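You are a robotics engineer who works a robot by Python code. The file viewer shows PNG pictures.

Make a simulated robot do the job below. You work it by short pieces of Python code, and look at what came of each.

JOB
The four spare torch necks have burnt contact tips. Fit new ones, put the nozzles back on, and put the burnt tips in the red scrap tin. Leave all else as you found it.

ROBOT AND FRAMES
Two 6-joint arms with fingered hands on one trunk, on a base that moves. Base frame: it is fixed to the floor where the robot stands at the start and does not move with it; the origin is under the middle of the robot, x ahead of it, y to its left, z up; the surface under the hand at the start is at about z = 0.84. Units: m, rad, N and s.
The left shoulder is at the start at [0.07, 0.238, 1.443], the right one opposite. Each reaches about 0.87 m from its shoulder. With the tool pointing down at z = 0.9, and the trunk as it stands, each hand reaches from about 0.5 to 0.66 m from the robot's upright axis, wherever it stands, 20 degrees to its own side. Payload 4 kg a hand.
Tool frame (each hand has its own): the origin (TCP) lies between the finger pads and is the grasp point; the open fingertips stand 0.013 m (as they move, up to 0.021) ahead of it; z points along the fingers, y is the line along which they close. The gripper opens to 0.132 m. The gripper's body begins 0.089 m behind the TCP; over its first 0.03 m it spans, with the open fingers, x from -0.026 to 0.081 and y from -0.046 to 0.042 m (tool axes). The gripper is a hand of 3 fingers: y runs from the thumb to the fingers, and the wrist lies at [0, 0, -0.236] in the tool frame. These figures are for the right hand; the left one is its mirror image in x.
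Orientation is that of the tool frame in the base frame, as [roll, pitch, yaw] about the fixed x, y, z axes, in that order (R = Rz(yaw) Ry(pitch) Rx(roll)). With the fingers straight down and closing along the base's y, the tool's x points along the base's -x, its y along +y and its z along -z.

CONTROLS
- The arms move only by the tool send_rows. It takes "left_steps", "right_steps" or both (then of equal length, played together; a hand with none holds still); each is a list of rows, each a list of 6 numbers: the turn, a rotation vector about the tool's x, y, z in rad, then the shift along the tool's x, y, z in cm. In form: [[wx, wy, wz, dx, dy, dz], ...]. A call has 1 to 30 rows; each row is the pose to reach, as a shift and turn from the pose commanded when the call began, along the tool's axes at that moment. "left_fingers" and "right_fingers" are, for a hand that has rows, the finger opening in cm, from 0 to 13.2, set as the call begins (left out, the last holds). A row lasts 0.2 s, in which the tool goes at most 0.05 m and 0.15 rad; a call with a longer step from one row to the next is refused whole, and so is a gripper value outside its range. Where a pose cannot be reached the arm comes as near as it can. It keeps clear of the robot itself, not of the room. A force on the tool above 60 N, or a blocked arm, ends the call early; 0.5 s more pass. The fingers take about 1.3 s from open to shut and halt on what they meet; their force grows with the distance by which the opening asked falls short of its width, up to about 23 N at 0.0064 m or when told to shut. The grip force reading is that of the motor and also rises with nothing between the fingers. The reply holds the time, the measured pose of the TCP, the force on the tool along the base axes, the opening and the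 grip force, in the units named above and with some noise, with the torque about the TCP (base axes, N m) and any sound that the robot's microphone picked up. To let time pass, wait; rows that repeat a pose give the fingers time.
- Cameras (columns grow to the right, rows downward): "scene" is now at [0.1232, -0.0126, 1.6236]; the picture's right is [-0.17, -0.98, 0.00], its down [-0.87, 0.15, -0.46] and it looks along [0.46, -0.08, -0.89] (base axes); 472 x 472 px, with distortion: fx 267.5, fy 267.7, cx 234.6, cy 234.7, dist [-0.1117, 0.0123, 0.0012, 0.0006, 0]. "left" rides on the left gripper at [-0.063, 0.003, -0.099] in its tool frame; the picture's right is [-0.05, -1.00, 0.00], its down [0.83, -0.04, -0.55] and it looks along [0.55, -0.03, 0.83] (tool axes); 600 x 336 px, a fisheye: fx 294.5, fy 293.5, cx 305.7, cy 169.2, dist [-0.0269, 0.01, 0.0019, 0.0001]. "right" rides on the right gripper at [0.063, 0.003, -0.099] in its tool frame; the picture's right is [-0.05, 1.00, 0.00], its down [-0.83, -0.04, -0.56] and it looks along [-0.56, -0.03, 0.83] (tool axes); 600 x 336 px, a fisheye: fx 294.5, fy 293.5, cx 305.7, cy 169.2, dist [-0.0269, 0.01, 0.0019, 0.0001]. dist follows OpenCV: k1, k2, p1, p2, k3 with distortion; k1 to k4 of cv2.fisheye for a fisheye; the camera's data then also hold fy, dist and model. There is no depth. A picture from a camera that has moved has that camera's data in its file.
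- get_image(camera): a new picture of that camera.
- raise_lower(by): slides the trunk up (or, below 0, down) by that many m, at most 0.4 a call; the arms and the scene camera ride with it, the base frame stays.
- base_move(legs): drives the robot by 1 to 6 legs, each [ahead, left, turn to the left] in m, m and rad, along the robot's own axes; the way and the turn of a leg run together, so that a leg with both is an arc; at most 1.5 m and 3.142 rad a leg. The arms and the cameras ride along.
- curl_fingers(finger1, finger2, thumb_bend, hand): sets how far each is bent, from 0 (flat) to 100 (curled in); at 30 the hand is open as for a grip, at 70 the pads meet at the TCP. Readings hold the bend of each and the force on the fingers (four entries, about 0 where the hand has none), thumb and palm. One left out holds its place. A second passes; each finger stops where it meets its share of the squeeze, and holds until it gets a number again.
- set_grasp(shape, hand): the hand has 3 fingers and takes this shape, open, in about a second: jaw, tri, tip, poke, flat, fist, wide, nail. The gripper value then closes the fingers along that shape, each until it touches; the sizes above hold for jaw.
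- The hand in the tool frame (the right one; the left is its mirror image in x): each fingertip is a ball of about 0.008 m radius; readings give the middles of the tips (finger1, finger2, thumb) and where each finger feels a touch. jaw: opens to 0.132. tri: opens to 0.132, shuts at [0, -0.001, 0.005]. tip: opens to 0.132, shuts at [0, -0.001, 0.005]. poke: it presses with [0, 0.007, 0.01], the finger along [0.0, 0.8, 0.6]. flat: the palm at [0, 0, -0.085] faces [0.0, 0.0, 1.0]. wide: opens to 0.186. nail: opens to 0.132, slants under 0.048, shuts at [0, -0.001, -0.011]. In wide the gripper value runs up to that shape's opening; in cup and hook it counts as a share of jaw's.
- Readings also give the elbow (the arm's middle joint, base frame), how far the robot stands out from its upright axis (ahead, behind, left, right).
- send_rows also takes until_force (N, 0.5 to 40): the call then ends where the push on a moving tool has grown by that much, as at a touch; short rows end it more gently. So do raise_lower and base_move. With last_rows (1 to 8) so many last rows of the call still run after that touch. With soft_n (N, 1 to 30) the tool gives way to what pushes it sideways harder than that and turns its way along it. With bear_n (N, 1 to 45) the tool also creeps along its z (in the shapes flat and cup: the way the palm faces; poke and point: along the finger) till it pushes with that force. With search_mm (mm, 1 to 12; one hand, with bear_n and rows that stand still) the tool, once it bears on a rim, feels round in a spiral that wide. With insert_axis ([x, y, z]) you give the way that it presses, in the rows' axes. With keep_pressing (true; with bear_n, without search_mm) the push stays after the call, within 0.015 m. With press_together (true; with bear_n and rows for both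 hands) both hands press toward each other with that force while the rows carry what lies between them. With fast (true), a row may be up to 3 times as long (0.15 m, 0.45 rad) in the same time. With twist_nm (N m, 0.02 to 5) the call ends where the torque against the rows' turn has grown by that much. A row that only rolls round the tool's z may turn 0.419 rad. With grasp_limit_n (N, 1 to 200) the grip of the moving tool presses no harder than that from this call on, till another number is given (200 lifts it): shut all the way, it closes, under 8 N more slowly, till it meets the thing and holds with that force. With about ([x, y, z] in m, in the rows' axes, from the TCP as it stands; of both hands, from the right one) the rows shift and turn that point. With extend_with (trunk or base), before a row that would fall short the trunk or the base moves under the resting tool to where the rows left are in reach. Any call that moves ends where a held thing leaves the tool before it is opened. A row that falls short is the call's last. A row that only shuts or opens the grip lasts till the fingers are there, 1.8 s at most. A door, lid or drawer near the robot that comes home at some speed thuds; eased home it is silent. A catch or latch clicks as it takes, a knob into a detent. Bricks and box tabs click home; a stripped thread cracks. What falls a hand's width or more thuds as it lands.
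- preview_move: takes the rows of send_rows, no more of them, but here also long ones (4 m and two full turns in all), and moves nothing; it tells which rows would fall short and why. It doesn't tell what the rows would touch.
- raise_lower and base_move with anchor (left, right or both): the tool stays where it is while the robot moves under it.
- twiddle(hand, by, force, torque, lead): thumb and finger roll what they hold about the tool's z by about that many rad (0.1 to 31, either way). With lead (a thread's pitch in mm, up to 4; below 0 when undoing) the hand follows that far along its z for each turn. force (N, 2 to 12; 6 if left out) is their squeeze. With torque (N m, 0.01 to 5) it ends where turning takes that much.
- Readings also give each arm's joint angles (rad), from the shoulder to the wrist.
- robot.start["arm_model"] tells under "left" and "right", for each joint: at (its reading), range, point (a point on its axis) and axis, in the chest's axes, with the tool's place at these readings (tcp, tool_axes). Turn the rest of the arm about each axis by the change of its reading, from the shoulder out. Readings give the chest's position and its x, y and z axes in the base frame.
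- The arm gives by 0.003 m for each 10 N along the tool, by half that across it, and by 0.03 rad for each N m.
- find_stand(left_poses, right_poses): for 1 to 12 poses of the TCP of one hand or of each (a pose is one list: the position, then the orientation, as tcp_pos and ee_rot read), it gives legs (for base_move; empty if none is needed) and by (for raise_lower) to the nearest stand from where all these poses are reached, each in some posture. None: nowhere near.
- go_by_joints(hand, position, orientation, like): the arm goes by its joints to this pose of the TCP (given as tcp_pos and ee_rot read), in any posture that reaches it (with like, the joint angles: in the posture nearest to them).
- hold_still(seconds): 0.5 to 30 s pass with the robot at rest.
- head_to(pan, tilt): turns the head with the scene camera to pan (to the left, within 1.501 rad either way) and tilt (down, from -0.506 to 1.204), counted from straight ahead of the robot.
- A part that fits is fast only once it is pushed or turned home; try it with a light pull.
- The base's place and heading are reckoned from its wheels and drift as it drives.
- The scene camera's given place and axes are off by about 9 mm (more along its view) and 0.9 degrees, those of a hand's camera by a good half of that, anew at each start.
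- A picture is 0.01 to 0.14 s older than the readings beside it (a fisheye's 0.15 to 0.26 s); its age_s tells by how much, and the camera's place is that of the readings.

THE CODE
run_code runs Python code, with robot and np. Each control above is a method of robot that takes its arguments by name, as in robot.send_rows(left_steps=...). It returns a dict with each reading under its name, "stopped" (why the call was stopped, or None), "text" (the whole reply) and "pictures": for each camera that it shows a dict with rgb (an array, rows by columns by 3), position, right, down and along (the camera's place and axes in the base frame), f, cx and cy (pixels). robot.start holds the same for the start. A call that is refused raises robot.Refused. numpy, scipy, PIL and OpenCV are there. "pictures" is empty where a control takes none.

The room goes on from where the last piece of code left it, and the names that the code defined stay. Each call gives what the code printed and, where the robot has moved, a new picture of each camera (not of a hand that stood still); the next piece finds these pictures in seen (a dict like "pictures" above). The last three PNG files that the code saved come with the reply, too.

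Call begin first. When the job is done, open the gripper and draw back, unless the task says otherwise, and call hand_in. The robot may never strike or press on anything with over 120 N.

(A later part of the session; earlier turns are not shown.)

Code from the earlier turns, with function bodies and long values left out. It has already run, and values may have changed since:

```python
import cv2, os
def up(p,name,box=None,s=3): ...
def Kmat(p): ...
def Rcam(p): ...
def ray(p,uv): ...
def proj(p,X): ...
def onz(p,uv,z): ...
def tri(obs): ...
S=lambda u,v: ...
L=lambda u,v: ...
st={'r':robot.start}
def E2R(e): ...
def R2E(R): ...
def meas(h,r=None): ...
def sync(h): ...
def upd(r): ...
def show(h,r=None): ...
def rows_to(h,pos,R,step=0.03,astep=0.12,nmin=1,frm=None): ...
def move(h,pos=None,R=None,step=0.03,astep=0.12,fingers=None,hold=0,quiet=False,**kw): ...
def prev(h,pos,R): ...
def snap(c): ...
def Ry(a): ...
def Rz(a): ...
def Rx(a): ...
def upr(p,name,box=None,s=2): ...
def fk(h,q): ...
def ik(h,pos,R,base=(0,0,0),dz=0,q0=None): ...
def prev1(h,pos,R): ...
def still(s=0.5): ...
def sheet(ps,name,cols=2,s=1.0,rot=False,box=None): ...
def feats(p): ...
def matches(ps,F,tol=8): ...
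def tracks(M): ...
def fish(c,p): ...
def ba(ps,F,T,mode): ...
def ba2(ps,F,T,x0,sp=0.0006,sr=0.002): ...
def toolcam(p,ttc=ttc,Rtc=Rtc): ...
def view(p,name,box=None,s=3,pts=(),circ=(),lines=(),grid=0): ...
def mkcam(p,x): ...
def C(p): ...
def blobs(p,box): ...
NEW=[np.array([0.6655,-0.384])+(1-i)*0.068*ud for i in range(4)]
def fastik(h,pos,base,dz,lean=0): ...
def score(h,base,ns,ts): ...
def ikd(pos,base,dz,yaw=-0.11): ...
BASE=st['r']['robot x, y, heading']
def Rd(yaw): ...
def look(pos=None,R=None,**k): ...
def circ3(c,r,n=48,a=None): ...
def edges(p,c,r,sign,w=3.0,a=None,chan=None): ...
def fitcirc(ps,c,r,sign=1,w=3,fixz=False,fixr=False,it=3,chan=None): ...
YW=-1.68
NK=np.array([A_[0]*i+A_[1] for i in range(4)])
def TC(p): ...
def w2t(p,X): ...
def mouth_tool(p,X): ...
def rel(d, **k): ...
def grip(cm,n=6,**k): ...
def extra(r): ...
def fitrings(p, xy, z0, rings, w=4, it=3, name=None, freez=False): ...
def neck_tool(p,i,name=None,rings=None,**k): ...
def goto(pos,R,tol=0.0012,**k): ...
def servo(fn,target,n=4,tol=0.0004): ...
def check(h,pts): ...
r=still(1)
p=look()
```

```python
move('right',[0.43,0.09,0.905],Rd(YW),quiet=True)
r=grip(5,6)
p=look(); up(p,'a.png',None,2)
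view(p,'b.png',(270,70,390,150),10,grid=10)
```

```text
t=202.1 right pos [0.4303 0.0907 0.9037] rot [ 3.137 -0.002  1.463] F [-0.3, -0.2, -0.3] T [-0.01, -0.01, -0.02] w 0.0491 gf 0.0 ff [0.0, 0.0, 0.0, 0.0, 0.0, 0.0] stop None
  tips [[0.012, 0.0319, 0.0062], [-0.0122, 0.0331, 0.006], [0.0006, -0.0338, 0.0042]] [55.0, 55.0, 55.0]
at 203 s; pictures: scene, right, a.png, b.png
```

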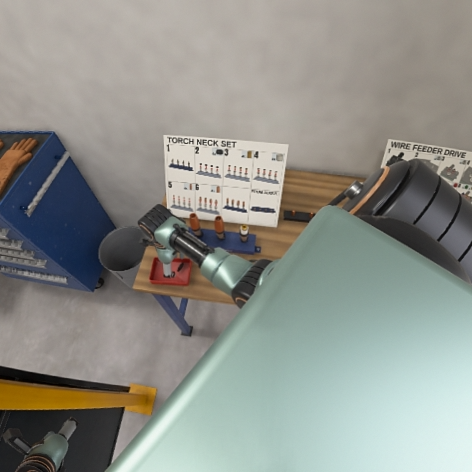

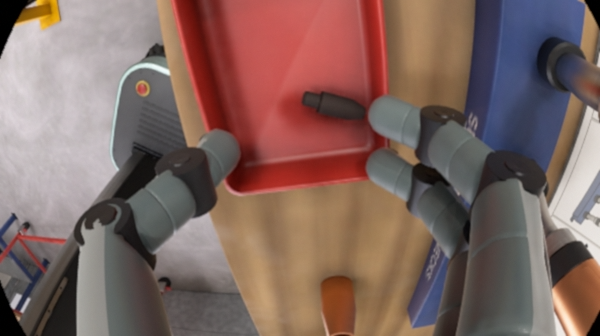

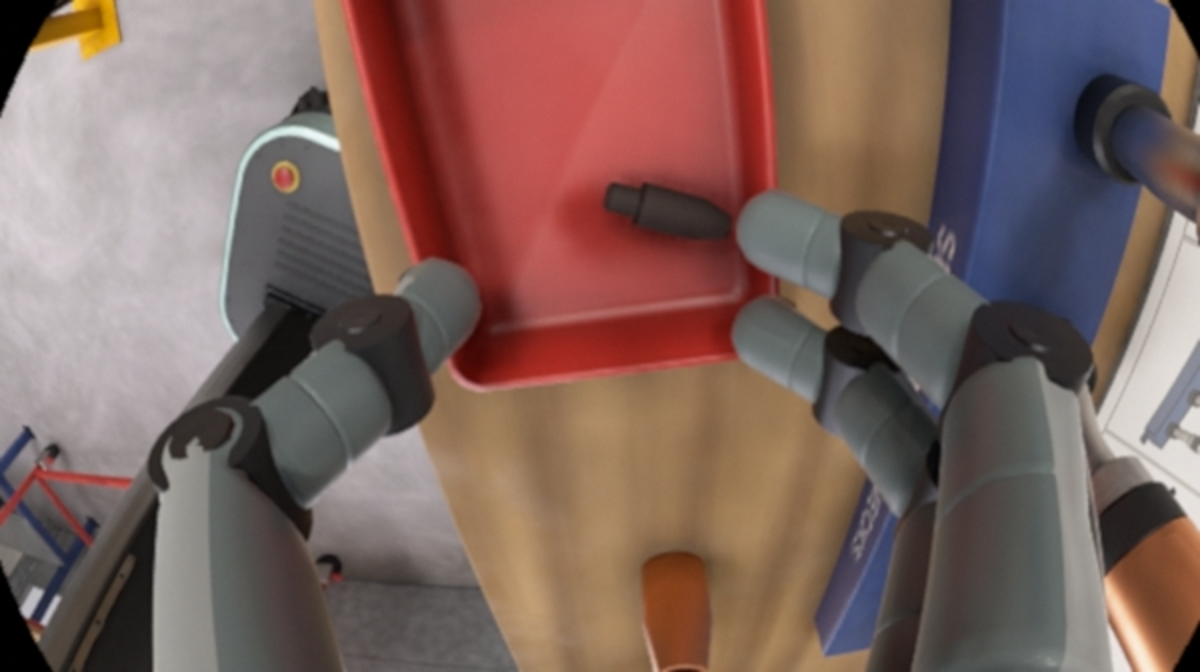

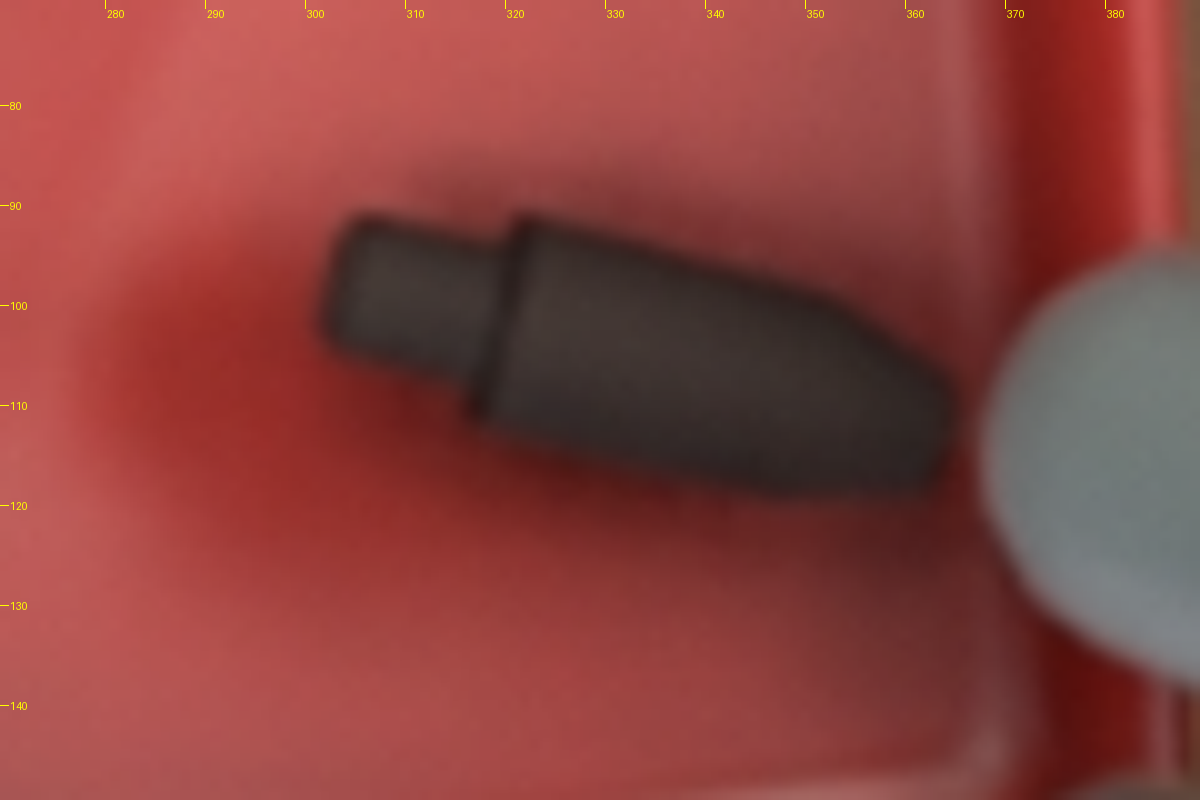

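```python
move('right',[0.44,0.04,0.97],Rd(YW),quiet=True)
move('right',[0.46,-0.09,1.03],Rd(YW),quiet=True)
goto(np.array([*NK[0][:2],1.005]),Rd(YW))
p=look(); x=neck_tool(p,0,'a.png'); print(x)
g=w2t(p,[*NK[0][:2],0.978]); print(fitcirc([TC(p)],[x[0][0],x[0][1],g[2]],0.0045,fixz=True,chan=(.5,.5,0)))
psock=p
for n in NEW:
    for dz in (0.048,0,-0.05):
        print(n,dz,ikd([*(n+[0,0.005]),0.87],BASE,dz,0.6),ikd([*(n+[0,0.005]),0.92],BASE,dz,0.6))
```

```text
(array([ 0.0016, -0.0003, -0.    ]), np.float64(0.11570145251872492), 61)
(array([ 0.0017, -0.0002,  0.0286]), np.float64(0.004351433750867789), np.float64(0.11862728346856335))
[ 0.6725 -0.3164] 0.048 [ 0.1539  0.7914  0.      0.6099  0.9289 -1.0705 -1.9738] [-0.0516  0.9209  0.      0.9315  1.0505 -1.1596 -1.7917]
[ 0.6725 -0.3164] 0 [-0.0448  0.9153  0.      0.9217  1.0452 -1.1575 -1.7976] [-0.2066  1.0729  0.      1.1278  1.199  -1.1774 -1.6669]
[ 0.6725 -0.3164] -0.05 [-0.2066  1.0729  0.      1.1278  1.199  -1.1774 -1.6669] [-0.4164  1.3022  0.      1.2789  1.4393 -1.0985 -1.5638]
[ 0.6655 -0.384 ] 0.048 [ 0.0612  0.8588  0.      0.5385  1.0954 -1.0159 -2.1176] [-0.2119  1.0108  0.      0.8909  1.2524 -1.0609 -1.9035]
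[ 0.6655 -0.384 ] 0 [-0.2027  1.0041  0.      0.8806  1.2453 -1.0609 -1.91  ] [-0.4507  1.2051  0.      1.0941  1.4674 -1.009  -1.778 ]
[ 0.6655 -0.384 ] -0.05 [-0.4507  1.2051  0.      1.0941  1.4674 -1.009  -1.778 ] None
[ 0.6585 -0.4516] 0.048 None [-0.3107  1.0572  0.      0.7703  1.4411 -0.9921 -2.0902]
[ 0.6585 -0.4516] 0 [-0.2979  1.0499  0.      0.7583  1.4319 -0.9937 -2.0974] [-0.6492  1.2781  0.      0.9986  1.7429 -0.8879 -1.9791]
[ 0.6585 -0.4516] -0.05 [-0.6492  1.2781  0.      0.9986  1.7429 -0.8879 -1.9791] None
[ 0.6515 -0.5193] 0.048 None [-0.249   1.046   0.      0.4972  1.5502 -0.9966 -2.3809]
[ 0.6515 -0.5193] 0 [-0.2263  1.0384  0.      0.4748  1.5364 -0.9987 -2.394 ] [-0.6927  1.2537  0.      0.8205  1.9097 -0.89   -2.2331]
[ 0.6515 -0.5193] -0.05 [-0.6927  1.2537  0.      0.8205  1.9097 -0.89   -2.2331] None
at 210 s; pictures: scene, right, a.png
```

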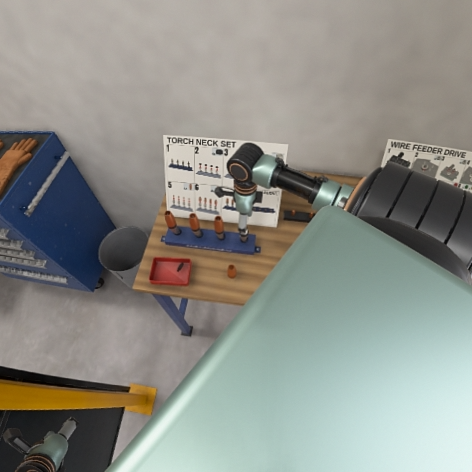

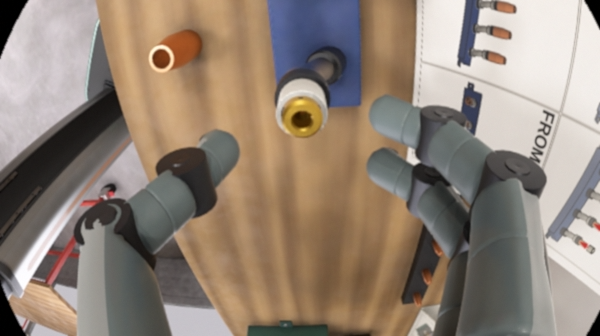

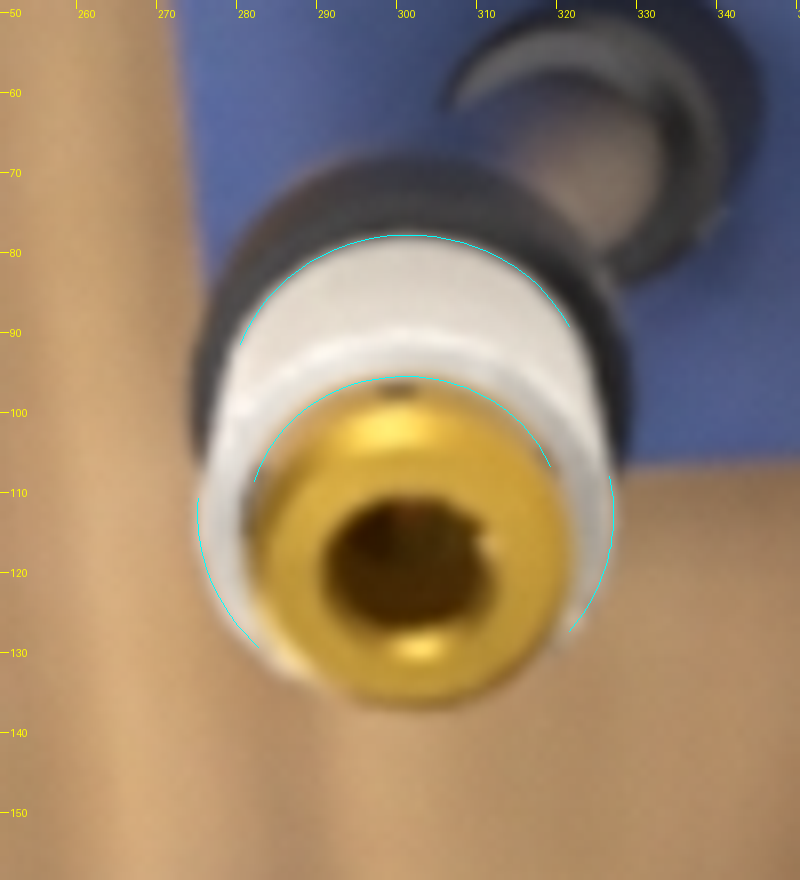

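```python
def DZ(): return st['r']['chest position'][2]-1.4425
def walk(path,dry=False,**k):
    for pos,yaw in path:
        q=ikd(np.array(pos),BASE,DZ(),yaw)
        if dry or q is None: print(pos,yaw,q)
    t=check('right',[(pos,Rd(yaw)) for pos,yaw in path]); 
    if dry or 'every' not in t: print(t); return False
    for pos,yaw in path:
        r=move('right',pos,Rd(yaw),quiet=True,**k)
        assert not r['stopped'] and np.linalg.norm(meas('right')[0]-pos)<0.008,(r['stopped'],meas('right')[0],pos)
    show('right'); return True
path=[([0.532,-0.126,1.015],-0.8),([0.55,-0.2,0.98],0.0),([0.57,-0.28,0.92],0.2),([0.60,-0.38,0.91],0.2),([0.665,-0.382,0.905],0.2)]
walk(path,True)
```

```text
[0.532, -0.126, 1.015] -0.8 [-0.1486  0.8109  0.      1.8045  0.8001 -1.587   0.3219]
[0.55, -0.2, 0.98] 0.0 [-0.3794  1.0262  0.      1.7199  0.9823 -1.2741 -0.5137]
[0.57, -0.28, 0.92] 0.2 [-0.4757  1.0168  0.      1.4753  1.0619 -1.0492 -0.9407]
[0.6, -0.38, 0.91] 0.2 [-0.5965  1.1139  0.      1.2295  1.3627 -0.8638 -1.2532]
[0.665, -0.382, 0.905] 0.2 [-0.1546  0.9696  0.      0.8146  1.2152 -1.0546 -1.5554]
every row is in reach
at 210 s; pictures: scene
```

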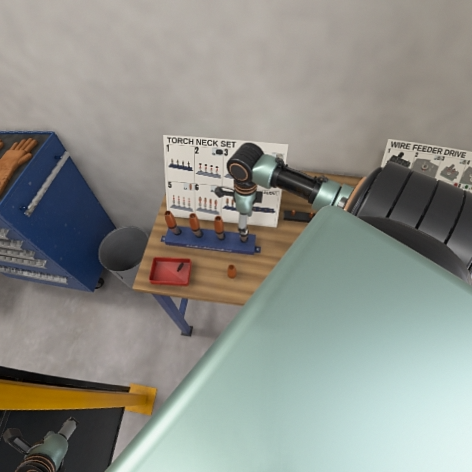

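```python
r=grip(2.6,4)
OUT=[([0.532,-0.126,1.025],YW),([0.545,-0.20,0.995],YW),([0.555,-0.25,0.945],-1.2),([0.57,-0.30,0.92],0.2),([0.60,-0.38,0.915],0.2)]
ok=walk(OUT+[([0.665,-0.382,0.905],0.2)])
p=look(); up(p,'a.png',None,2)
view(p,'b.png',(260,80,350,160),10,grid=10,pts=[proj(p,[0.665,-0.382,0.879]),proj(p,[0.665,-0.382,0.854])])
```

```text
t=211.3 right pos [ 0.5317 -0.1263  1.0066] rot [3.141 0.006 1.453] F [-0.3, -0.3, 0.3] T [-0.03, 0.0, -0.02] w 0.0251 gf 0.1 ff [0.1, 0.0, 0.0, 0.1, 0.0, 0.0] stop None
  tips [[0.0119, 0.0208, 0.0055], [-0.0116, 0.02, 0.0043], [0.0002, -0.0218, 0.0043]] [62.0, 63.0, 63.0]
t=219.8 right pos [ 0.6628 -0.3825  0.9087] rot [-3.138 -0.009 -2.947] F [0.5, 0.3, -0.5] T [0.01, 0.03, 0.02] w 0.0255 gf 0.0 ff [0.1, 0.0, 0.0, 0.0, 0.1, 0.1] stop None
at 220 s; pictures: scene, right, a.png, b.png
```

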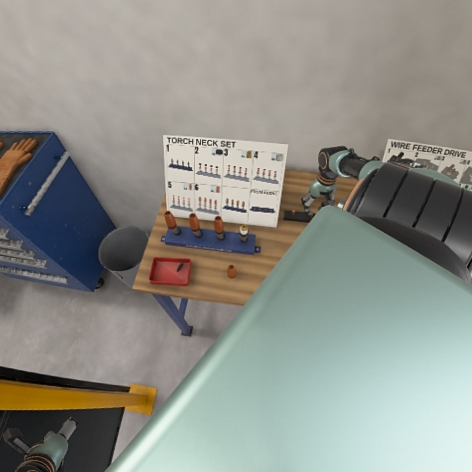

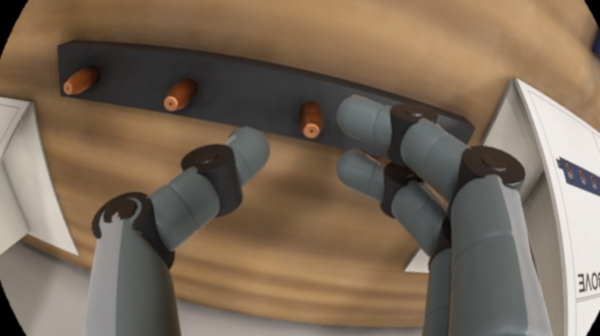

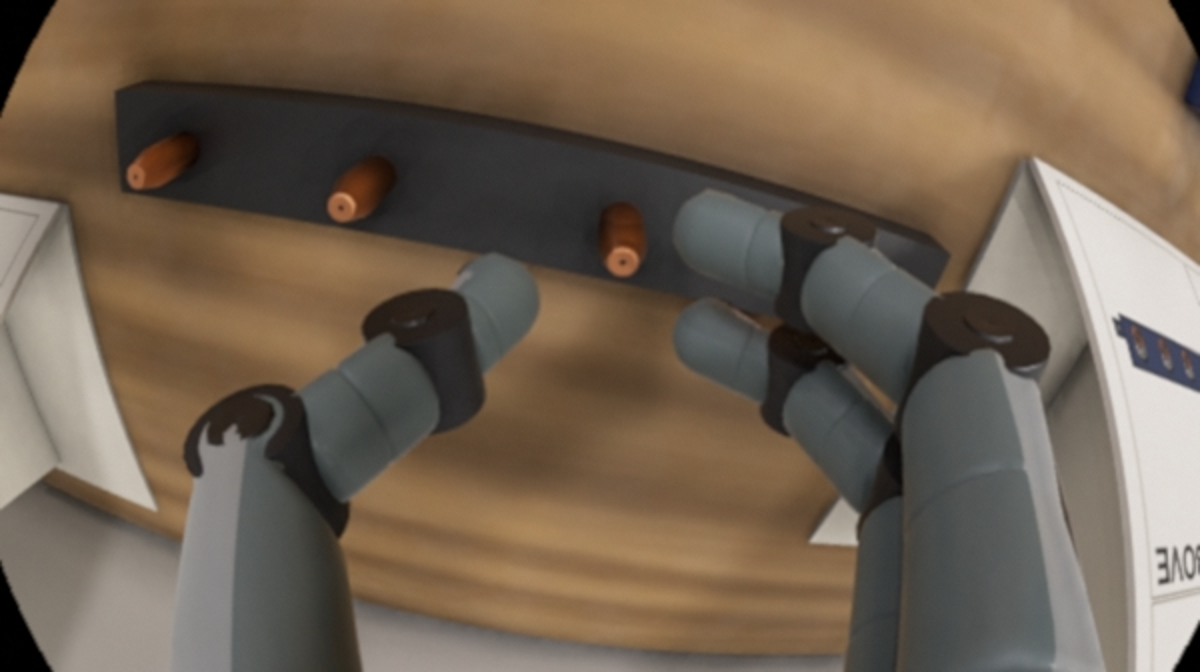

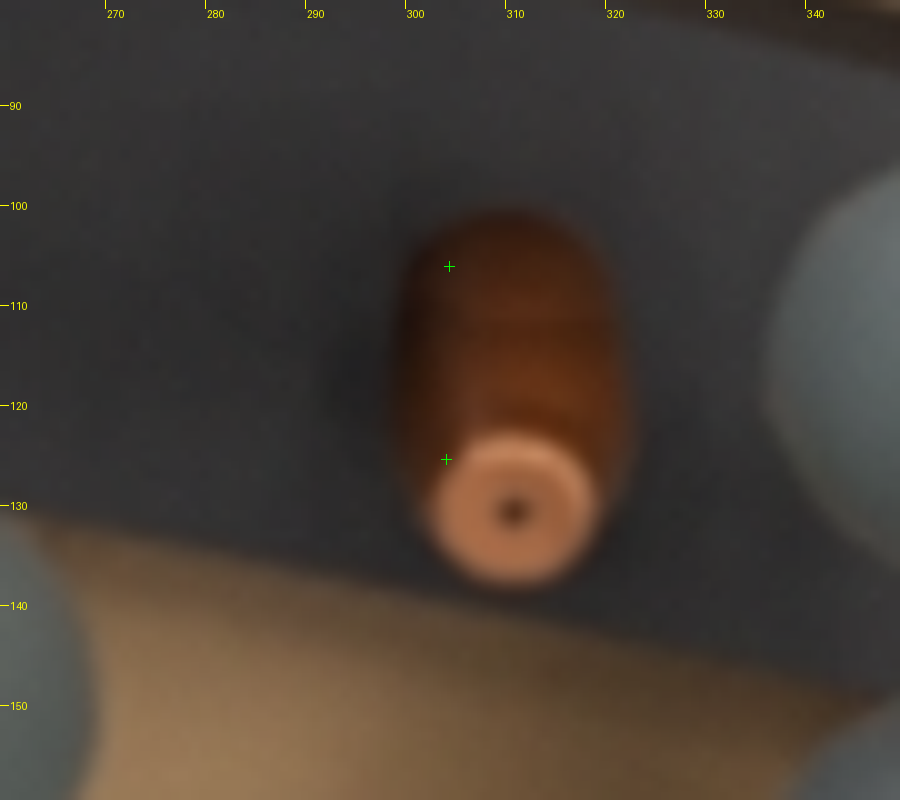

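```python
RD=(1,0,0)
def dot_px(p,u0,R=14):
    # centre of the bright top face near u0
    g=cv2.GaussianBlur(p['rgb'].astype(np.float32)@np.array([0.5,0.5,0],np.float32),(0,0),0.7)
    best=None
    k=cv2.GaussianBlur(g,(0,0),3.2)-cv2.GaussianBlur(g,(0,0),1.0)
    a=p['rgb'].astype(np.float32); red=cv2.GaussianBlur(a[...,0]-a[...,2],(0,0),3.5)
    br=cv2.GaussianBlur(g,(0,0),3.5)
    x0,y0=int(u0[0]),int(u0[1]); sl=np.s_[y0-R:y0+R+1,x0-R:x0+R+1]
    sc=k[sl]*(red[sl]>0.6*red[sl].max())*(br[sl]>0.65*br[sl][red[sl]>0.6*red[sl].max()].max())
    j,i=np.unravel_index(np.argmax(sc),sc.shape); i+=x0-R; j+=y0-R
    w=np.clip(k[j-2:j+3,i-2:i+3]-0.5*k[j,i],0,None); yy,xx=np.mgrid[-2:3,-2:3]
    return np.array([i+(w*xx).sum()/w.sum(),j+(w*yy).sum()/w.sum()])
ZT=0.879
def newtip_tool(p,X):
    g=w2t(p,[X[0],X[1],ZT]); tc=TC(p); u=dot_px(p,proj(tc,g)); return onz(tc,u,g[2]),u
pa=p; c,u=newtip_tool(p,[0.665,-0.382]); print(c,u)
T2=p['tool'][0]+p['tool'][1]@c; print(T2)
obs=[(p,u)]
for yaw,z in ((0.9,0.90),(-0.6,0.90)):
    goto(np.array([*T2[:2],z]),Rd(yaw)); p=look(); c,u=newtip_tool(p,T2); obs.append((p,u)); print(c,u,p['tool'][0]+p['tool'][1]@c,fitcirc([TC(p)],c,0.0038,-1,fixz=True,chan=RD))
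print(tri(obs))
sheet([np.array(view(q,None,(260,90,350,170),5,pts=[u])) for q,u in obs],'a.png',3)
```

```text
[-0.0047  0.004   0.0296] [311.0377 130.4337]
[ 0.667  -0.3783  0.879 ]
[-0.0001 -0.0006  0.0215] [300.2631 129.6203] [ 0.6675 -0.3782  0.879 ] (array([-0.0001, -0.0006,  0.0215]), np.float64(0.003668013905684685), np.float64(0.03566354521649805))
[-0.0015 -0.0004  0.0199] [300.9128 134.0403] [ 0.668  -0.3788  0.879 ] (array([-0.0014, -0.0004,  0.0199]), np.float64(0.0037981696080718907), np.float64(0.028961631360509103))
(array([ 0.6665, -0.3783,  0.8808]), [[0.7, 0.8], [-1.0, 0.1], [-1.1, -1.1]])
at 231 s; pictures: scene, right, a.png
```

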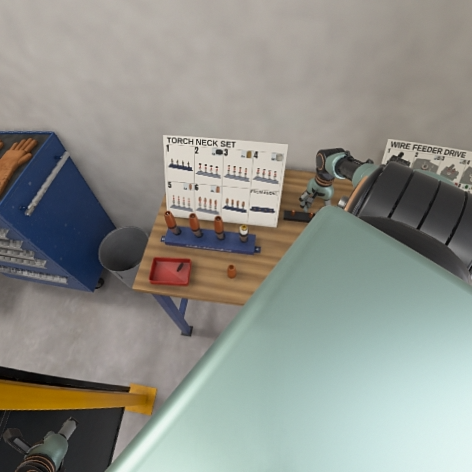

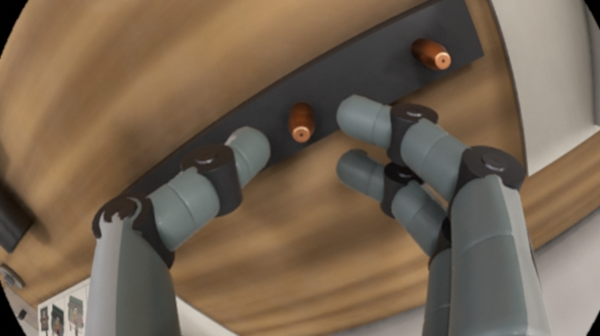

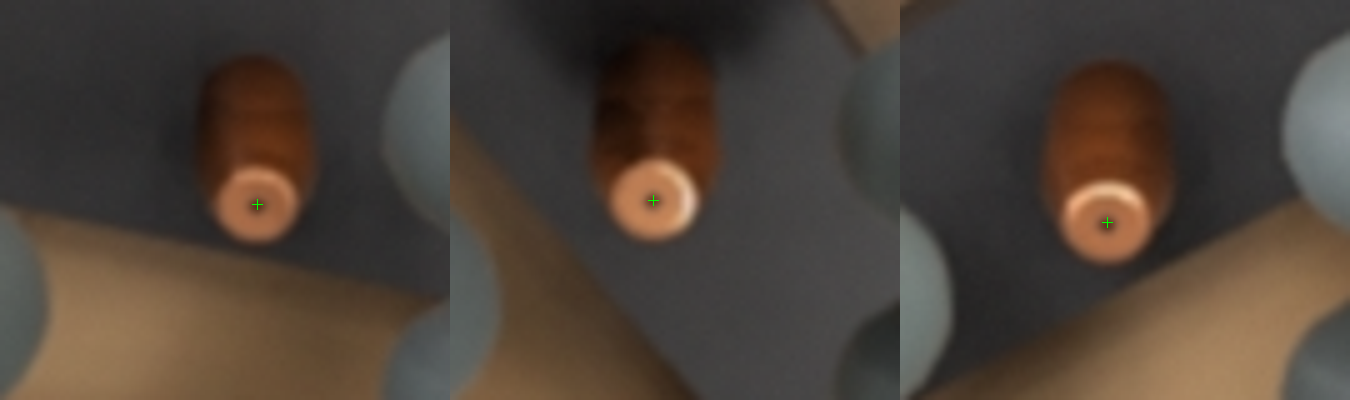

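```python
ZT=0.880; T2=np.array([0.667,-0.3784])
PIN=np.array([-0.0062,0.0])
def over(X,yaw,z,off=PIN):
    R=Rd(yaw); return np.array([X[0],X[1],z])-R@np.array([off[0],off[1],0]),R
goto(*over(T2,0.2,0.895))
r=grip(2.6,2,grasp_limit_n=5)
p=servo(lambda p:newtip_tool(p,T2)[0],PIN,n=2)
rel([0,0,meas('right')[0][2]-0.873],step=0.005,until_force=3)
p=servo(lambda p:newtip_tool(p,T2)[0],PIN,n=3,tol=0.0003); p0_=p
def curl(**k):
    r=upd(robot.curl_fingers(hand='right',**k)); show('right'); print('  tips',r['right_fingertips'],r['right_bend']); extra(r); return r
r=curl(finger1=56,finger2=66,thumb_bend=66)
p1_=look()
r=curl(finger2=72,thumb_bend=72)
p2_=look(); show('right'); print(st['r']['right_fingertips'],st['r'].get('right_touch'))
for q in (p0_,p1_,p2_): print(newtip_tool(q,T2))
sheet([np.array(view(q,None,(240,90,380,230),4)) for q in (p0_,p1_,p2_)],'a.png',3)
```

```text
t=235.2 right pos [ 0.6623 -0.3796  0.8946] rot [ 3.137 -0.002 -2.941] F [-0.6, 0.3, -0.6] T [-0.03, 0.03, 0.0] w 0.0255 gf 0.0 ff [0.1, 0.1, 0.1, 0.0, 0.1, 0.0] stop None
  tips [[0.0119, 0.0208, 0.0055], [-0.0116, 0.02, 0.0043], [0.0002, -0.0218, 0.0043]] [62.0, 62.0, 62.0]
  servo [1.38 0.42] [ 0.6622 -0.3796  0.8946]
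  servo [-0.7   0.14] [ 0.6601 -0.3786  0.8956]
  servo [-0.52 -0.71] [ 0.6591 -0.3782  0.8959]
t=239.4 right pos [ 0.662  -0.3787  0.8732] rot [ 3.137  0.    -2.941] F [0.2, 0.2, 0.6] T [-0.04, 0.01, 0.01] w 0.0255 gf 0.0 ff [0.0, 0.0, 0.1, 0.0, 0.0, 0.1] stop None
  servo [-0.93 -0.35] [ 0.6595 -0.3795  0.8729]
  servo [ 1.29 -0.05] [ 0.6614 -0.3781  0.8721]
  servo [-0.03 -0.14] [ 0.6606 -0.379   0.8724]
t=243.5 right pos [ 0.6606 -0.379   0.8724] rot [ 3.137 -0.002 -2.943] F [0.4, 0.0, -0.6] T [-0.01, -0.01, 0.04] w 0.0315 gf 0.0 ff [0.0, 0.0, 0.0, 0.0, 0.0, 0.1] stop None
  tips [[0.0115, 0.029, 0.0053], [-0.0117, 0.0148, 0.0052], [-0.0002, -0.0158, 0.0038]] [57.0, 66.0, 66.0]
  > right_mean force: [0.08, -0.12, 0.02]
t=245.3 right pos [ 0.6606 -0.3795  0.8729] rot [ 3.137  0.    -2.941] F [-0.7, -1.1, 2.0] T [-0.01, -0.03, 0.0] w 0.0284 gf 2.9 ff [0.1, 2.2, 0.0, 0.0, 3.1, 0.0] stop None
  tips [[0.0131, 0.0316, 0.005], [-0.0123, 0.0114, 0.0047], [-0.0001, -0.011, 0.0046]] [56.0, 68.0, 69.0]
  > right_mean force: [-0.24, -0.25, 0.48]
  > right_touch: [-, [-0.0074, 0.0059, 0.005], [-0.0044, -0.0055, 0.0046]]
t=245.9 right pos [ 0.6603 -0.3799  0.8727] rot [ 3.137  0.    -2.943] F [0.4, -1.8, 1.2] T [0.0, 0.01, 0.03] w 0.0274 gf 3.6 ff [0.0, 2.4, 0.0, 0.0, 4.0, 0.0] stop None
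[[0.0131, 0.0316, 0.005], [-0.0117, 0.0118, 0.0057], [0.0006, -0.0096, 0.0046]] [None, [-0.0082, 0.0065, 0.0058], [-0.0036, -0.0044, 0.0047]]
(array([-0.0062, -0.0001, -0.0076]), array([301.4913, 180.3719]))
(array([-0.0062, -0.0002, -0.0076]), array([301.4428, 180.2828]))
(array([-0.0064,  0.0028, -0.0073]), array([309.7249, 179.776 ]))
at 246 s; pictures: scene, right, a.png
```

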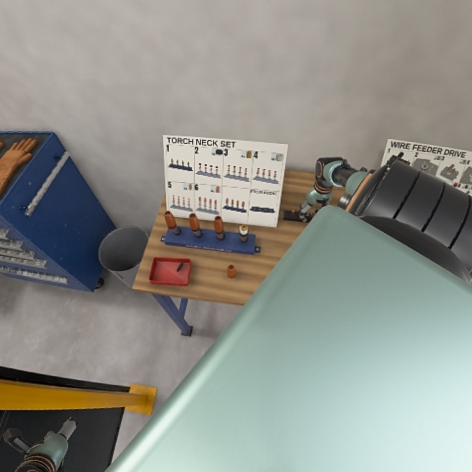

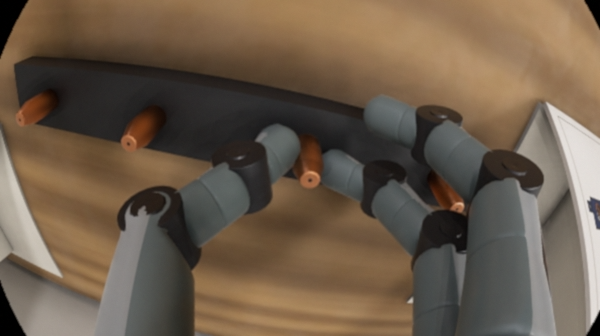

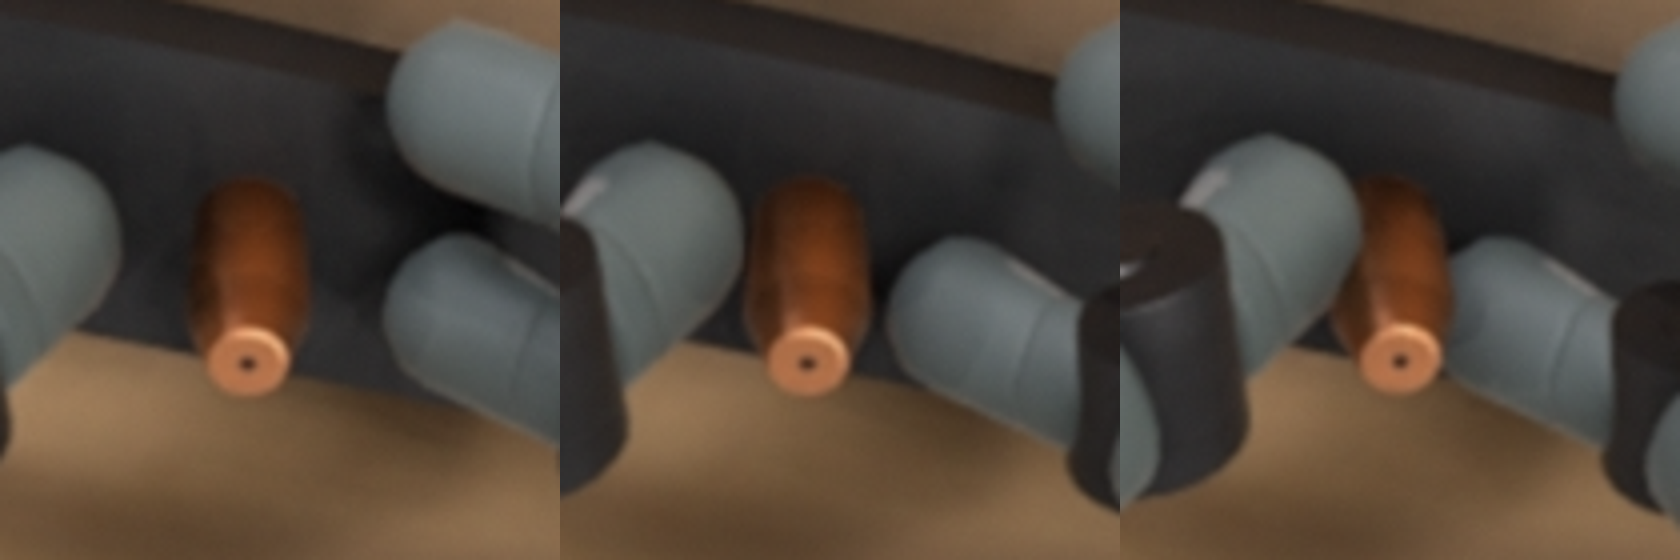

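```python
def state(lbl=''):
    r=st['r']; print(lbl,f"t={r['time']:.1f}",r['right_tcp_pos'],'ff',r['right_finger forces'][:2],r['right_finger forces'][4],'tips',r['right_fingertips'][1:],r['right_bend'],'mean',r.get('right_mean force'))
seq=[]
def obs_(lbl=''):
    p=look(); seq.append(p); state(lbl)
    try: print('    dot',dot_px(p,(306,180),20))
    except Exception as e: print(e)
    return p
obs_('hold')
rel([0,0,-0.004],step=0.002,quiet=True)
obs_('lift')
still(4); obs_('4s')
still(8); obs_('12s')
sheet([np.array(view(q,None,(250,100,370,220),3.3)) for q in seq],'a.png',4)
```

```text
hold t=246.5 [0.6603, -0.3798, 0.8727] ff [0.1, 2.3] 4.1 tips [[-0.0117, 0.0118, 0.0057], [0.0006, -0.0096, 0.0046]] [56.0, 67.0, 70.0] mean [-0.06, -1.32, 1.78]
    dot [309.7402 179.8284]
lift t=248.0 [0.6598, -0.3802, 0.8759] ff [0.0, 2.8] 2.9 tips [[-0.012, 0.0126, 0.0061], [0.0006, -0.0096, 0.0046]] [56.0, 67.0, 70.0] mean [0.67, -0.4, -0.38]
    dot [312.3515 178.0632]
4s t=252.6 [0.6598, -0.3803, 0.8759] ff [0.1, 2.8] 2.8 tips [[-0.012, 0.0126, 0.0061], [0.0006, -0.0096, 0.0046]] [56.0, 67.0, 70.0] mean [0.19, -0.18, -0.33]
    dot [312.3919 178.0248]
12s t=261.2 [0.6598, -0.3802, 0.8759] ff [0.1, 2.8] 2.9 tips [[-0.012, 0.0126, 0.0061], [0.0006, -0.0096, 0.0046]] [56.0, 67.0, 70.0] mean [0.26, -0.1, -0.25]
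    dot [312.4341 178.0085]
at 261 s; pictures: scene, right, a.png
```

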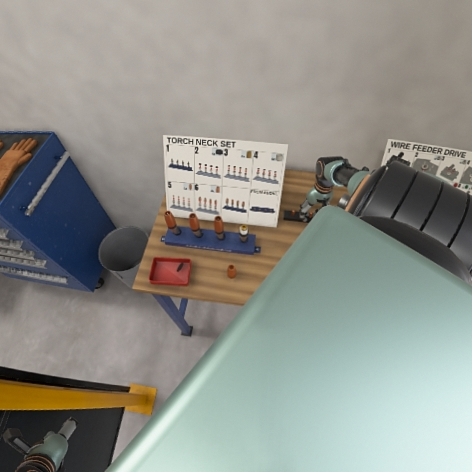

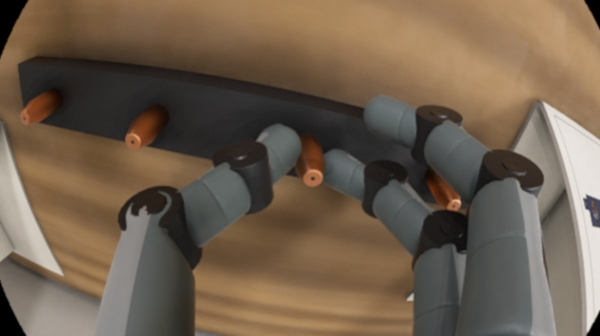

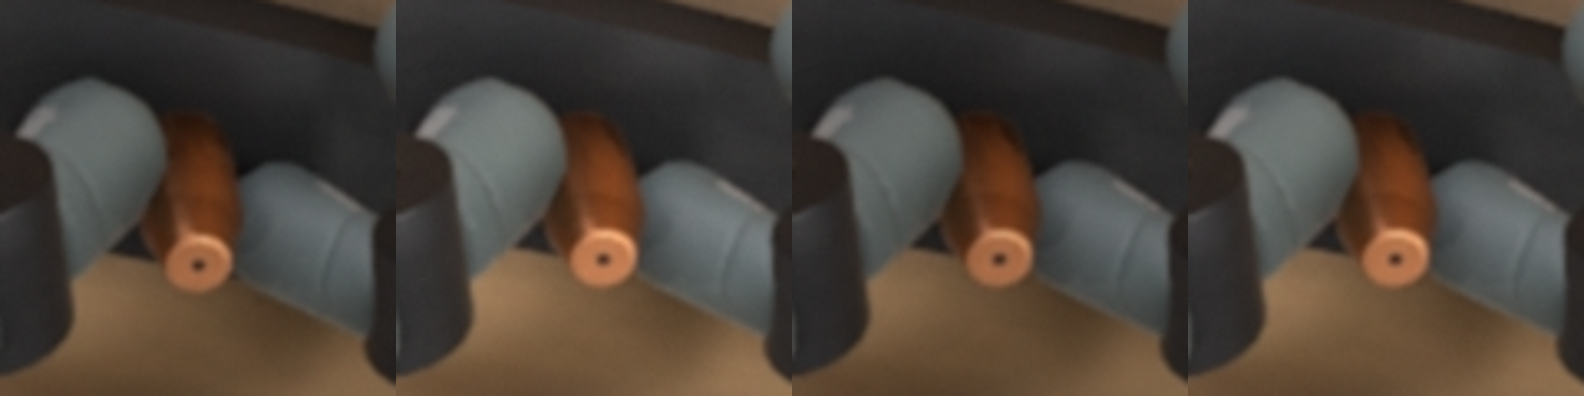

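```python
rel([0,0,0.003],step=0.001,quiet=True)
r=curl(finger2=65,thumb_bend=65)
PIN=np.array([-0.0062,0.0018])
p=servo(lambda p:newtip_tool(p,T2)[0],PIN,n=4,tol=0.0003)
seq=[]
obs_('open')
r=curl(finger2=72,thumb_bend=70.5)
obs_('hold')
rel([0,0,-0.004],step=0.002,quiet=True)
obs_('lift')
sheet([np.array(view(q,None,(250,100,370,220),4)) for q in seq],'a.png',3)
```

```text
t=263.4 right pos [ 0.6596 -0.3802  0.8741] rot [ 3.137 -0.002 -2.943] F [0.0, 0.7, -0.6] T [-0.01, 0.02, 0.0] w 0.0342 gf 0.1 ff [0.0, 0.0, 0.0, 0.0, 0.1, 0.0] stop None
  tips [[0.0131, 0.0316, 0.005], [-0.0117, 0.0146, 0.0063], [0.0001, -0.0164, 0.0045]] [56.0, 65.0, 65.0]
  > right_mean force: [0.02, -0.2, -0.15]
  servo [-1.32 -0.73] [ 0.6596 -0.3802  0.8742]
  servo [-1.05  0.59] [ 0.6615 -0.3818  0.8747]
  servo [ 1.78 -0.26] [ 0.6625 -0.3804  0.8739]
  servo [-0.51  0.15] [ 0.6594 -0.3803  0.8735]
  servo [-0.22 -0.68] [ 0.6608 -0.3787  0.8735]
open t=269.0 [0.6607, -0.3788, 0.8734] ff [0.1, 0.1] 0.0 tips [[-0.0123, 0.0161, 0.0049], [0.0001, -0.0164, 0.0045]] [56.0, 65.0, 65.0] mean [-0.06, -0.28, -0.16]
    dot [305.0441 179.3418]
t=270.3 right pos [ 0.6608 -0.379   0.8736] rot [ 3.137 -0.002 -2.943] F [0.5, -0.9, 0.5] T [-0.01, 0.0, -0.02] w 0.0279 gf 2.7 ff [0.0, 2.6, 0.1, 0.0, 3.0, 0.0] stop None
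  tips [[0.0131, 0.0316, 0.005], [-0.0128, 0.0125, 0.005], [0.0002, -0.0098, 0.0049]] [56.0, 67.0, 70.0]
  > right_mean force: [0.04, -0.21, 0.09]
  > right_touch: [-, [-0.0083, 0.0074, 0.0048], [-0.0041, -0.0039, 0.0046]]
hold t=270.9 [0.661, -0.379, 0.8736] ff [0.1, 3.8] 4.2 tips [[-0.0122, 0.014, 0.0056], [-0.0006, -0.008, 0.0048]] [56.0, 66.0, 70.0] mean [0.17, -0.21, 0.66]
    dot [317.9271 179.967 ]
lift t=272.4 [0.6615, -0.3792, 0.8773] ff [0.0, 3.8] 3.7 tips [[-0.0122, 0.014, 0.0056], [-0.0002, -0.0082, 0.0033]] [56.0, 66.0, 70.0] mean [0.29, -0.24, -0.21]
    dot [318.8948 180.5928]
at 272 s; pictures: scene, a.png
```

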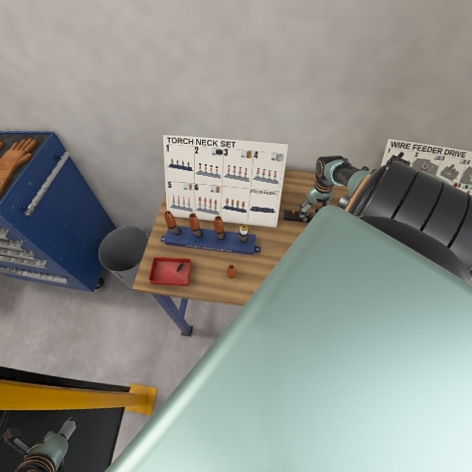

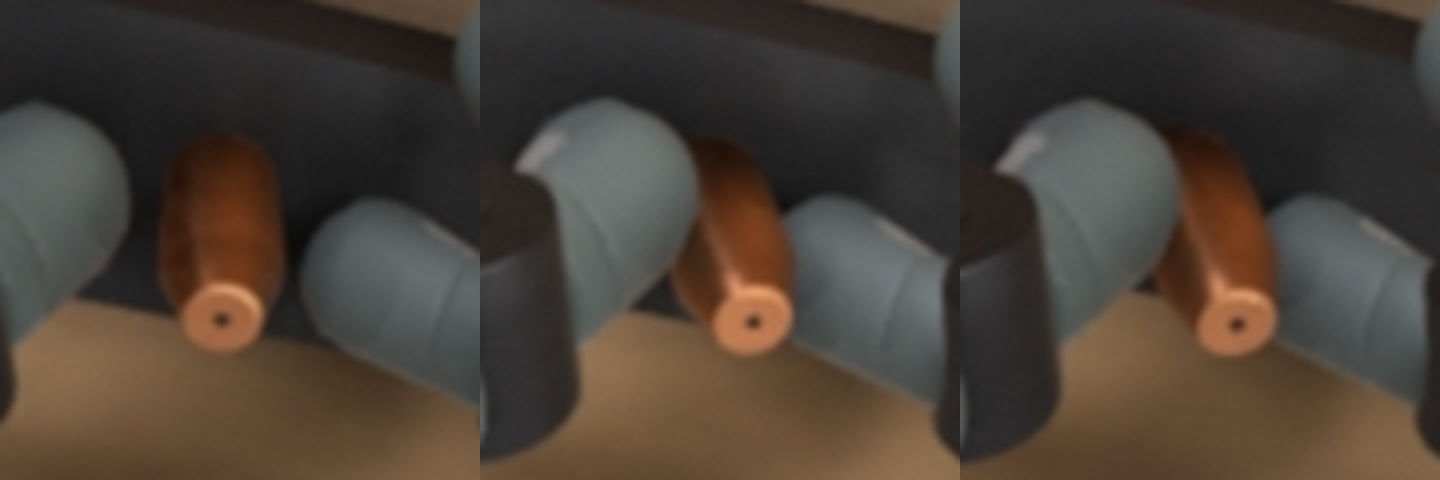

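```python
rel([0,0,0.003],step=0.001,quiet=True)
r=curl(finger2=64,thumb_bend=65)
PIN=np.array([-0.0062,0.001])
p=servo(lambda p:newtip_tool(p,T2)[0],PIN,n=3,tol=0.0006)
seq=[]
p=obs_('open'); print(newtip_tool(p,T2))
for b in (67.5,68.3,69):
    r=upd(robot.curl_fingers(hand='right',thumb_bend=b)); p=obs_(str(b))
    if dot_px(p,(306,180),20)[0]-dot_px(seq[0],(306,180),20)[0]>1.0: break
r=curl(finger2=72)
obs_('hold')
rel([0,0,-0.004],step=0.002,quiet=True)
obs_('lift')
sheet([np.array(view(q,None,(250,100,370,220),4)) for q in seq],'a.png',3)
```

```text
t=274.9 right pos [ 0.6624 -0.3808  0.8734] rot [ 3.137 -0.002 -2.943] F [0.5, 0.1, 0.2] T [0.0, -0.02, 0.03] w 0.033 gf 0.1 ff [0.0, 0.0, 0.0, 0.1, 0.0, 0.0] stop None
  tips [[0.0131, 0.0316, 0.005], [-0.0113, 0.0176, 0.0066], [0.0001, -0.0157, 0.0045]] [56.0, 64.0, 65.0]
  > right_mean force: [-0.12, 0.01, 0.02]
  servo [0.61 0.67] [ 0.6624 -0.3808  0.8734]
  servo [ 0.19 -0.37] [ 0.6594 -0.3797  0.8725]
open t=277.1 [0.6595, -0.3796, 0.8726] ff [0.1, 0.0] 0.0 tips [[-0.0122, 0.0175, 0.0047], [-0.0008, -0.0173, 0.0032]] [56.0, 64.0, 65.0] mean [-0.03, 0.1, 0.1]
    dot [303.2201 179.3389]
(array([-0.0059,  0.0005, -0.0074]), array([303.2201, 179.3389]))
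67.5 t=278.6 [0.6594, -0.3797, 0.8726] ff [0.0, 0.0] 0.0 tips [[-0.0122, 0.0175, 0.0047], [-0.0006, -0.0142, 0.0033]] [56.0, 64.0, 67.0] mean [-0.3, -0.12, 0.21]
    dot [303.3689 179.3121]
68.3 t=280.1 [0.6594, -0.3798, 0.8726] ff [0.0, 0.0] 0.2 tips [[-0.0122, 0.0175, 0.0047], [0.0007, -0.0136, 0.0039]] [56.0, 64.0, 68.0] mean [-0.55, -0.4, 0.12]
    dot [306.8559 179.9825]
t=281.4 right pos [ 0.6595 -0.3797  0.8725] rot [ 3.137 -0.002 -2.943] F [0.1, 0.0, 0.2] T [-0.02, -0.02, 0.01] w 0.0301 gf 1.4 ff [0.0, 1.0, 0.0, 0.0, 0.9, 0.0] stop None
  tips [[0.0131, 0.0316, 0.005], [-0.012, 0.0115, 0.0046], [0.0007, -0.0136, 0.0039]] [56.0, 68.0, 68.0]
  > right_mean force: [0.17, -0.31, -0.27]
  > right_touch: [-, [-0.0086, 0.0051, 0.0051], [-0.0039, -0.0062, 0.0047]]
hold t=282.0 [0.6595, -0.3796, 0.8725] ff [0.1, 2.3] 2.4 tips [[-0.0116, 0.0099, 0.0039], [0.0007, -0.0136, 0.0039]] [56.0, 69.0, 68.0] mean [0.2, 0.36, -0.07]
    dot [298.3744 179.5129]
lift t=283.4 [0.661, -0.3794, 0.8774] ff [0.0, 2.4] 2.3 tips [[-0.0116, 0.0099, 0.0039], [0.0007, -0.0136, 0.0039]] [56.0, 69.0, 68.0] mean [-0.02, -0.07, -0.22]
    dot [298.7932 179.8987]
at 283 s; pictures: scene, right, a.png
```

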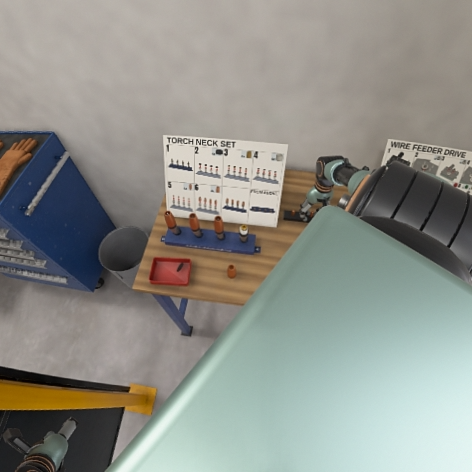

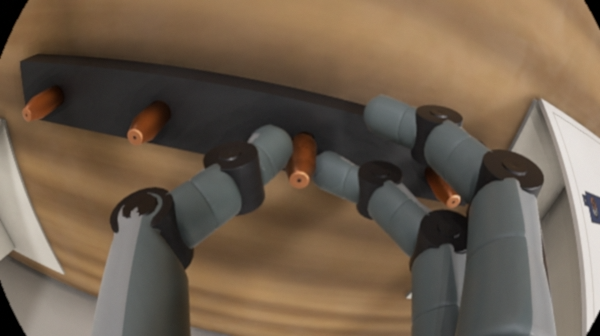

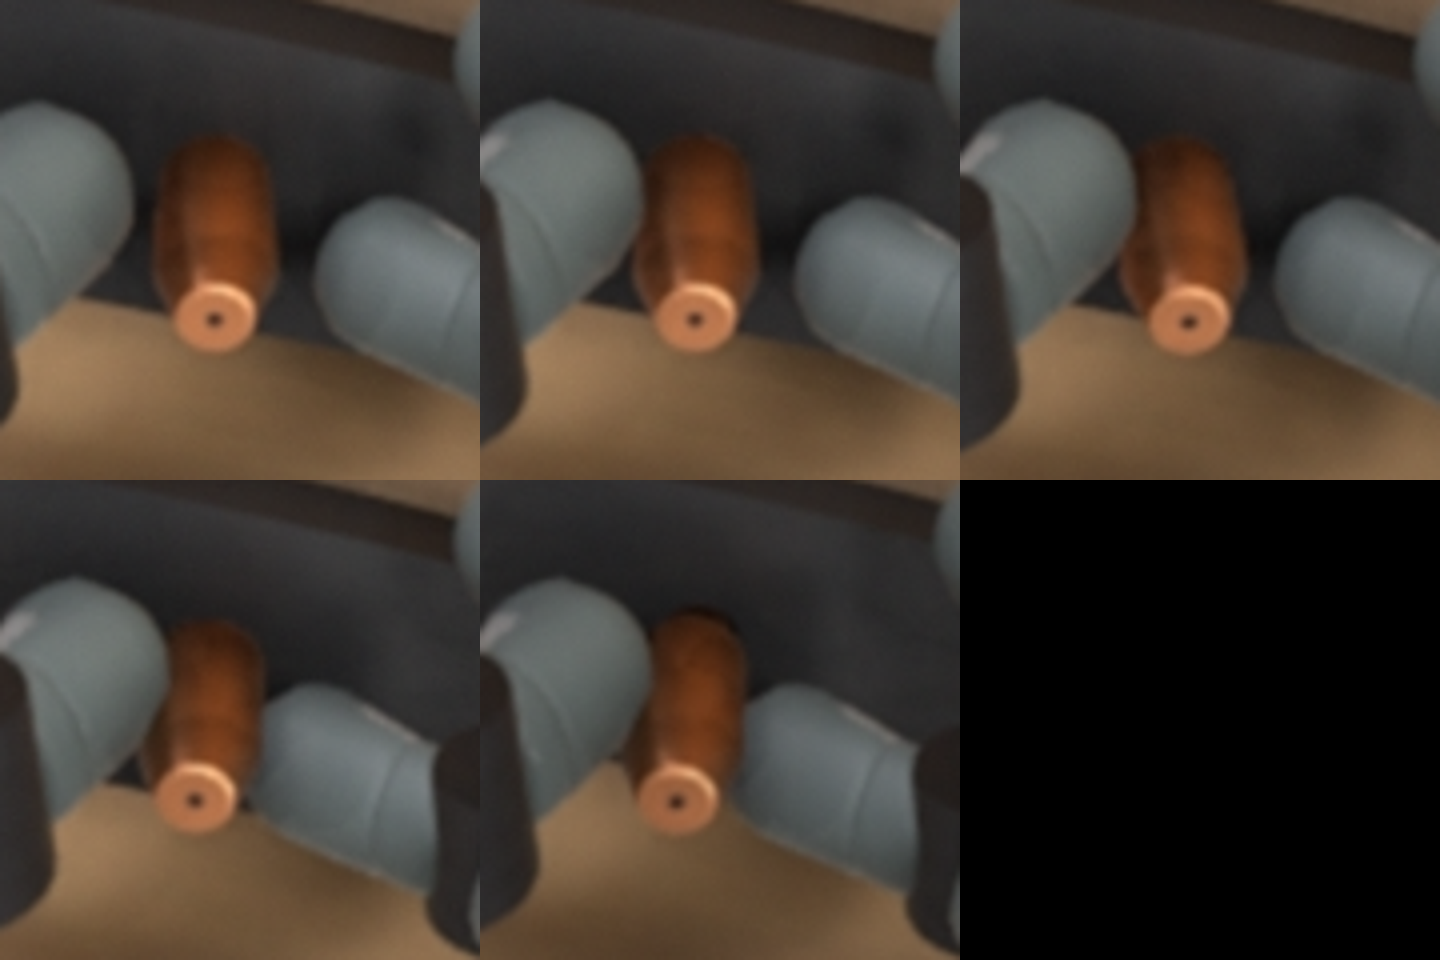

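```python
RB=(1,0,-1)
def inhand(p,zt,u0=(304,180),name=None,ch=RB,sg=-1):
    tc=TC(p); u=dot_px(p,u0,16); top=onz(tc,u,zt)
    x=top[:2].copy()
    for w in (7,3):
        x3,m,n=fitrings(tc,x,zt,[(-0.025,0.0056,-35,80,sg,ch)],w=w,it=2); x=x3[:2]
    sh=np.array([x[0],x[1],zt+0.025]); ax=(sh-top)/np.linalg.norm(sh-top)
    end=top+ax*0.034
    im=view(p,name,(260,105,350,205),6,pts=[u],lines=[proj(tc,circ3(sh,0.0056,a=np.radians(np.linspace(-90,90,30)))),proj(tc,circ3(end,0.00375,a=np.radians(np.linspace(-90,90,30))))])
    print('  top',top*1000,'shoulder',sh*1000,'end',end*1000,'tilt deg',np.degrees(ax[:2]),round(m,2),n)
    return top,ax,end,np.array(im)
zt=-0.0075
a=inhand(seq[0],zt)
rel([0,0,-0.016],step=0.003,until_force=3)
p=obs_('out'); b=inhand(p,zt)
sheet([a[3],b[3]],'a.png',2)
```

```text
top [-5.8867  0.5008 -7.5   ] shoulder [-5.6846  0.5127 17.5   ] end [-5.6118  0.517  26.4989] tilt deg [0.4633 0.0273] 0.05 20
t=285.1 right pos [ 0.6602 -0.3799  0.8948] rot [ 3.137 -0.002 -2.943] F [0.9, -0.5, 0.3] T [-0.02, -0.01, -0.03] w 0.0302 gf 2.4 ff [0.0, 2.4, 0.1, 0.1, 2.4, 0.1] stop None
out t=285.7 [0.6603, -0.3799, 0.8948] ff [0.0, 2.4] 2.4 tips [[-0.0116, 0.0099, 0.0039], [0.0007, -0.0136, 0.0039]] [56.0, 69.0, 68.0] mean [0.19, -0.05, -0.28]
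    dot [298.9789 179.6656]
  top [-5.9477 -1.0237 -7.5   ] shoulder [-4.1247 -1.0212 17.5   ] end [-3.4749 -1.0204 26.41  ] tilt deg [4.1671 0.0057] 0.16 17
at 286 s; pictures: scene, right, a.png
```

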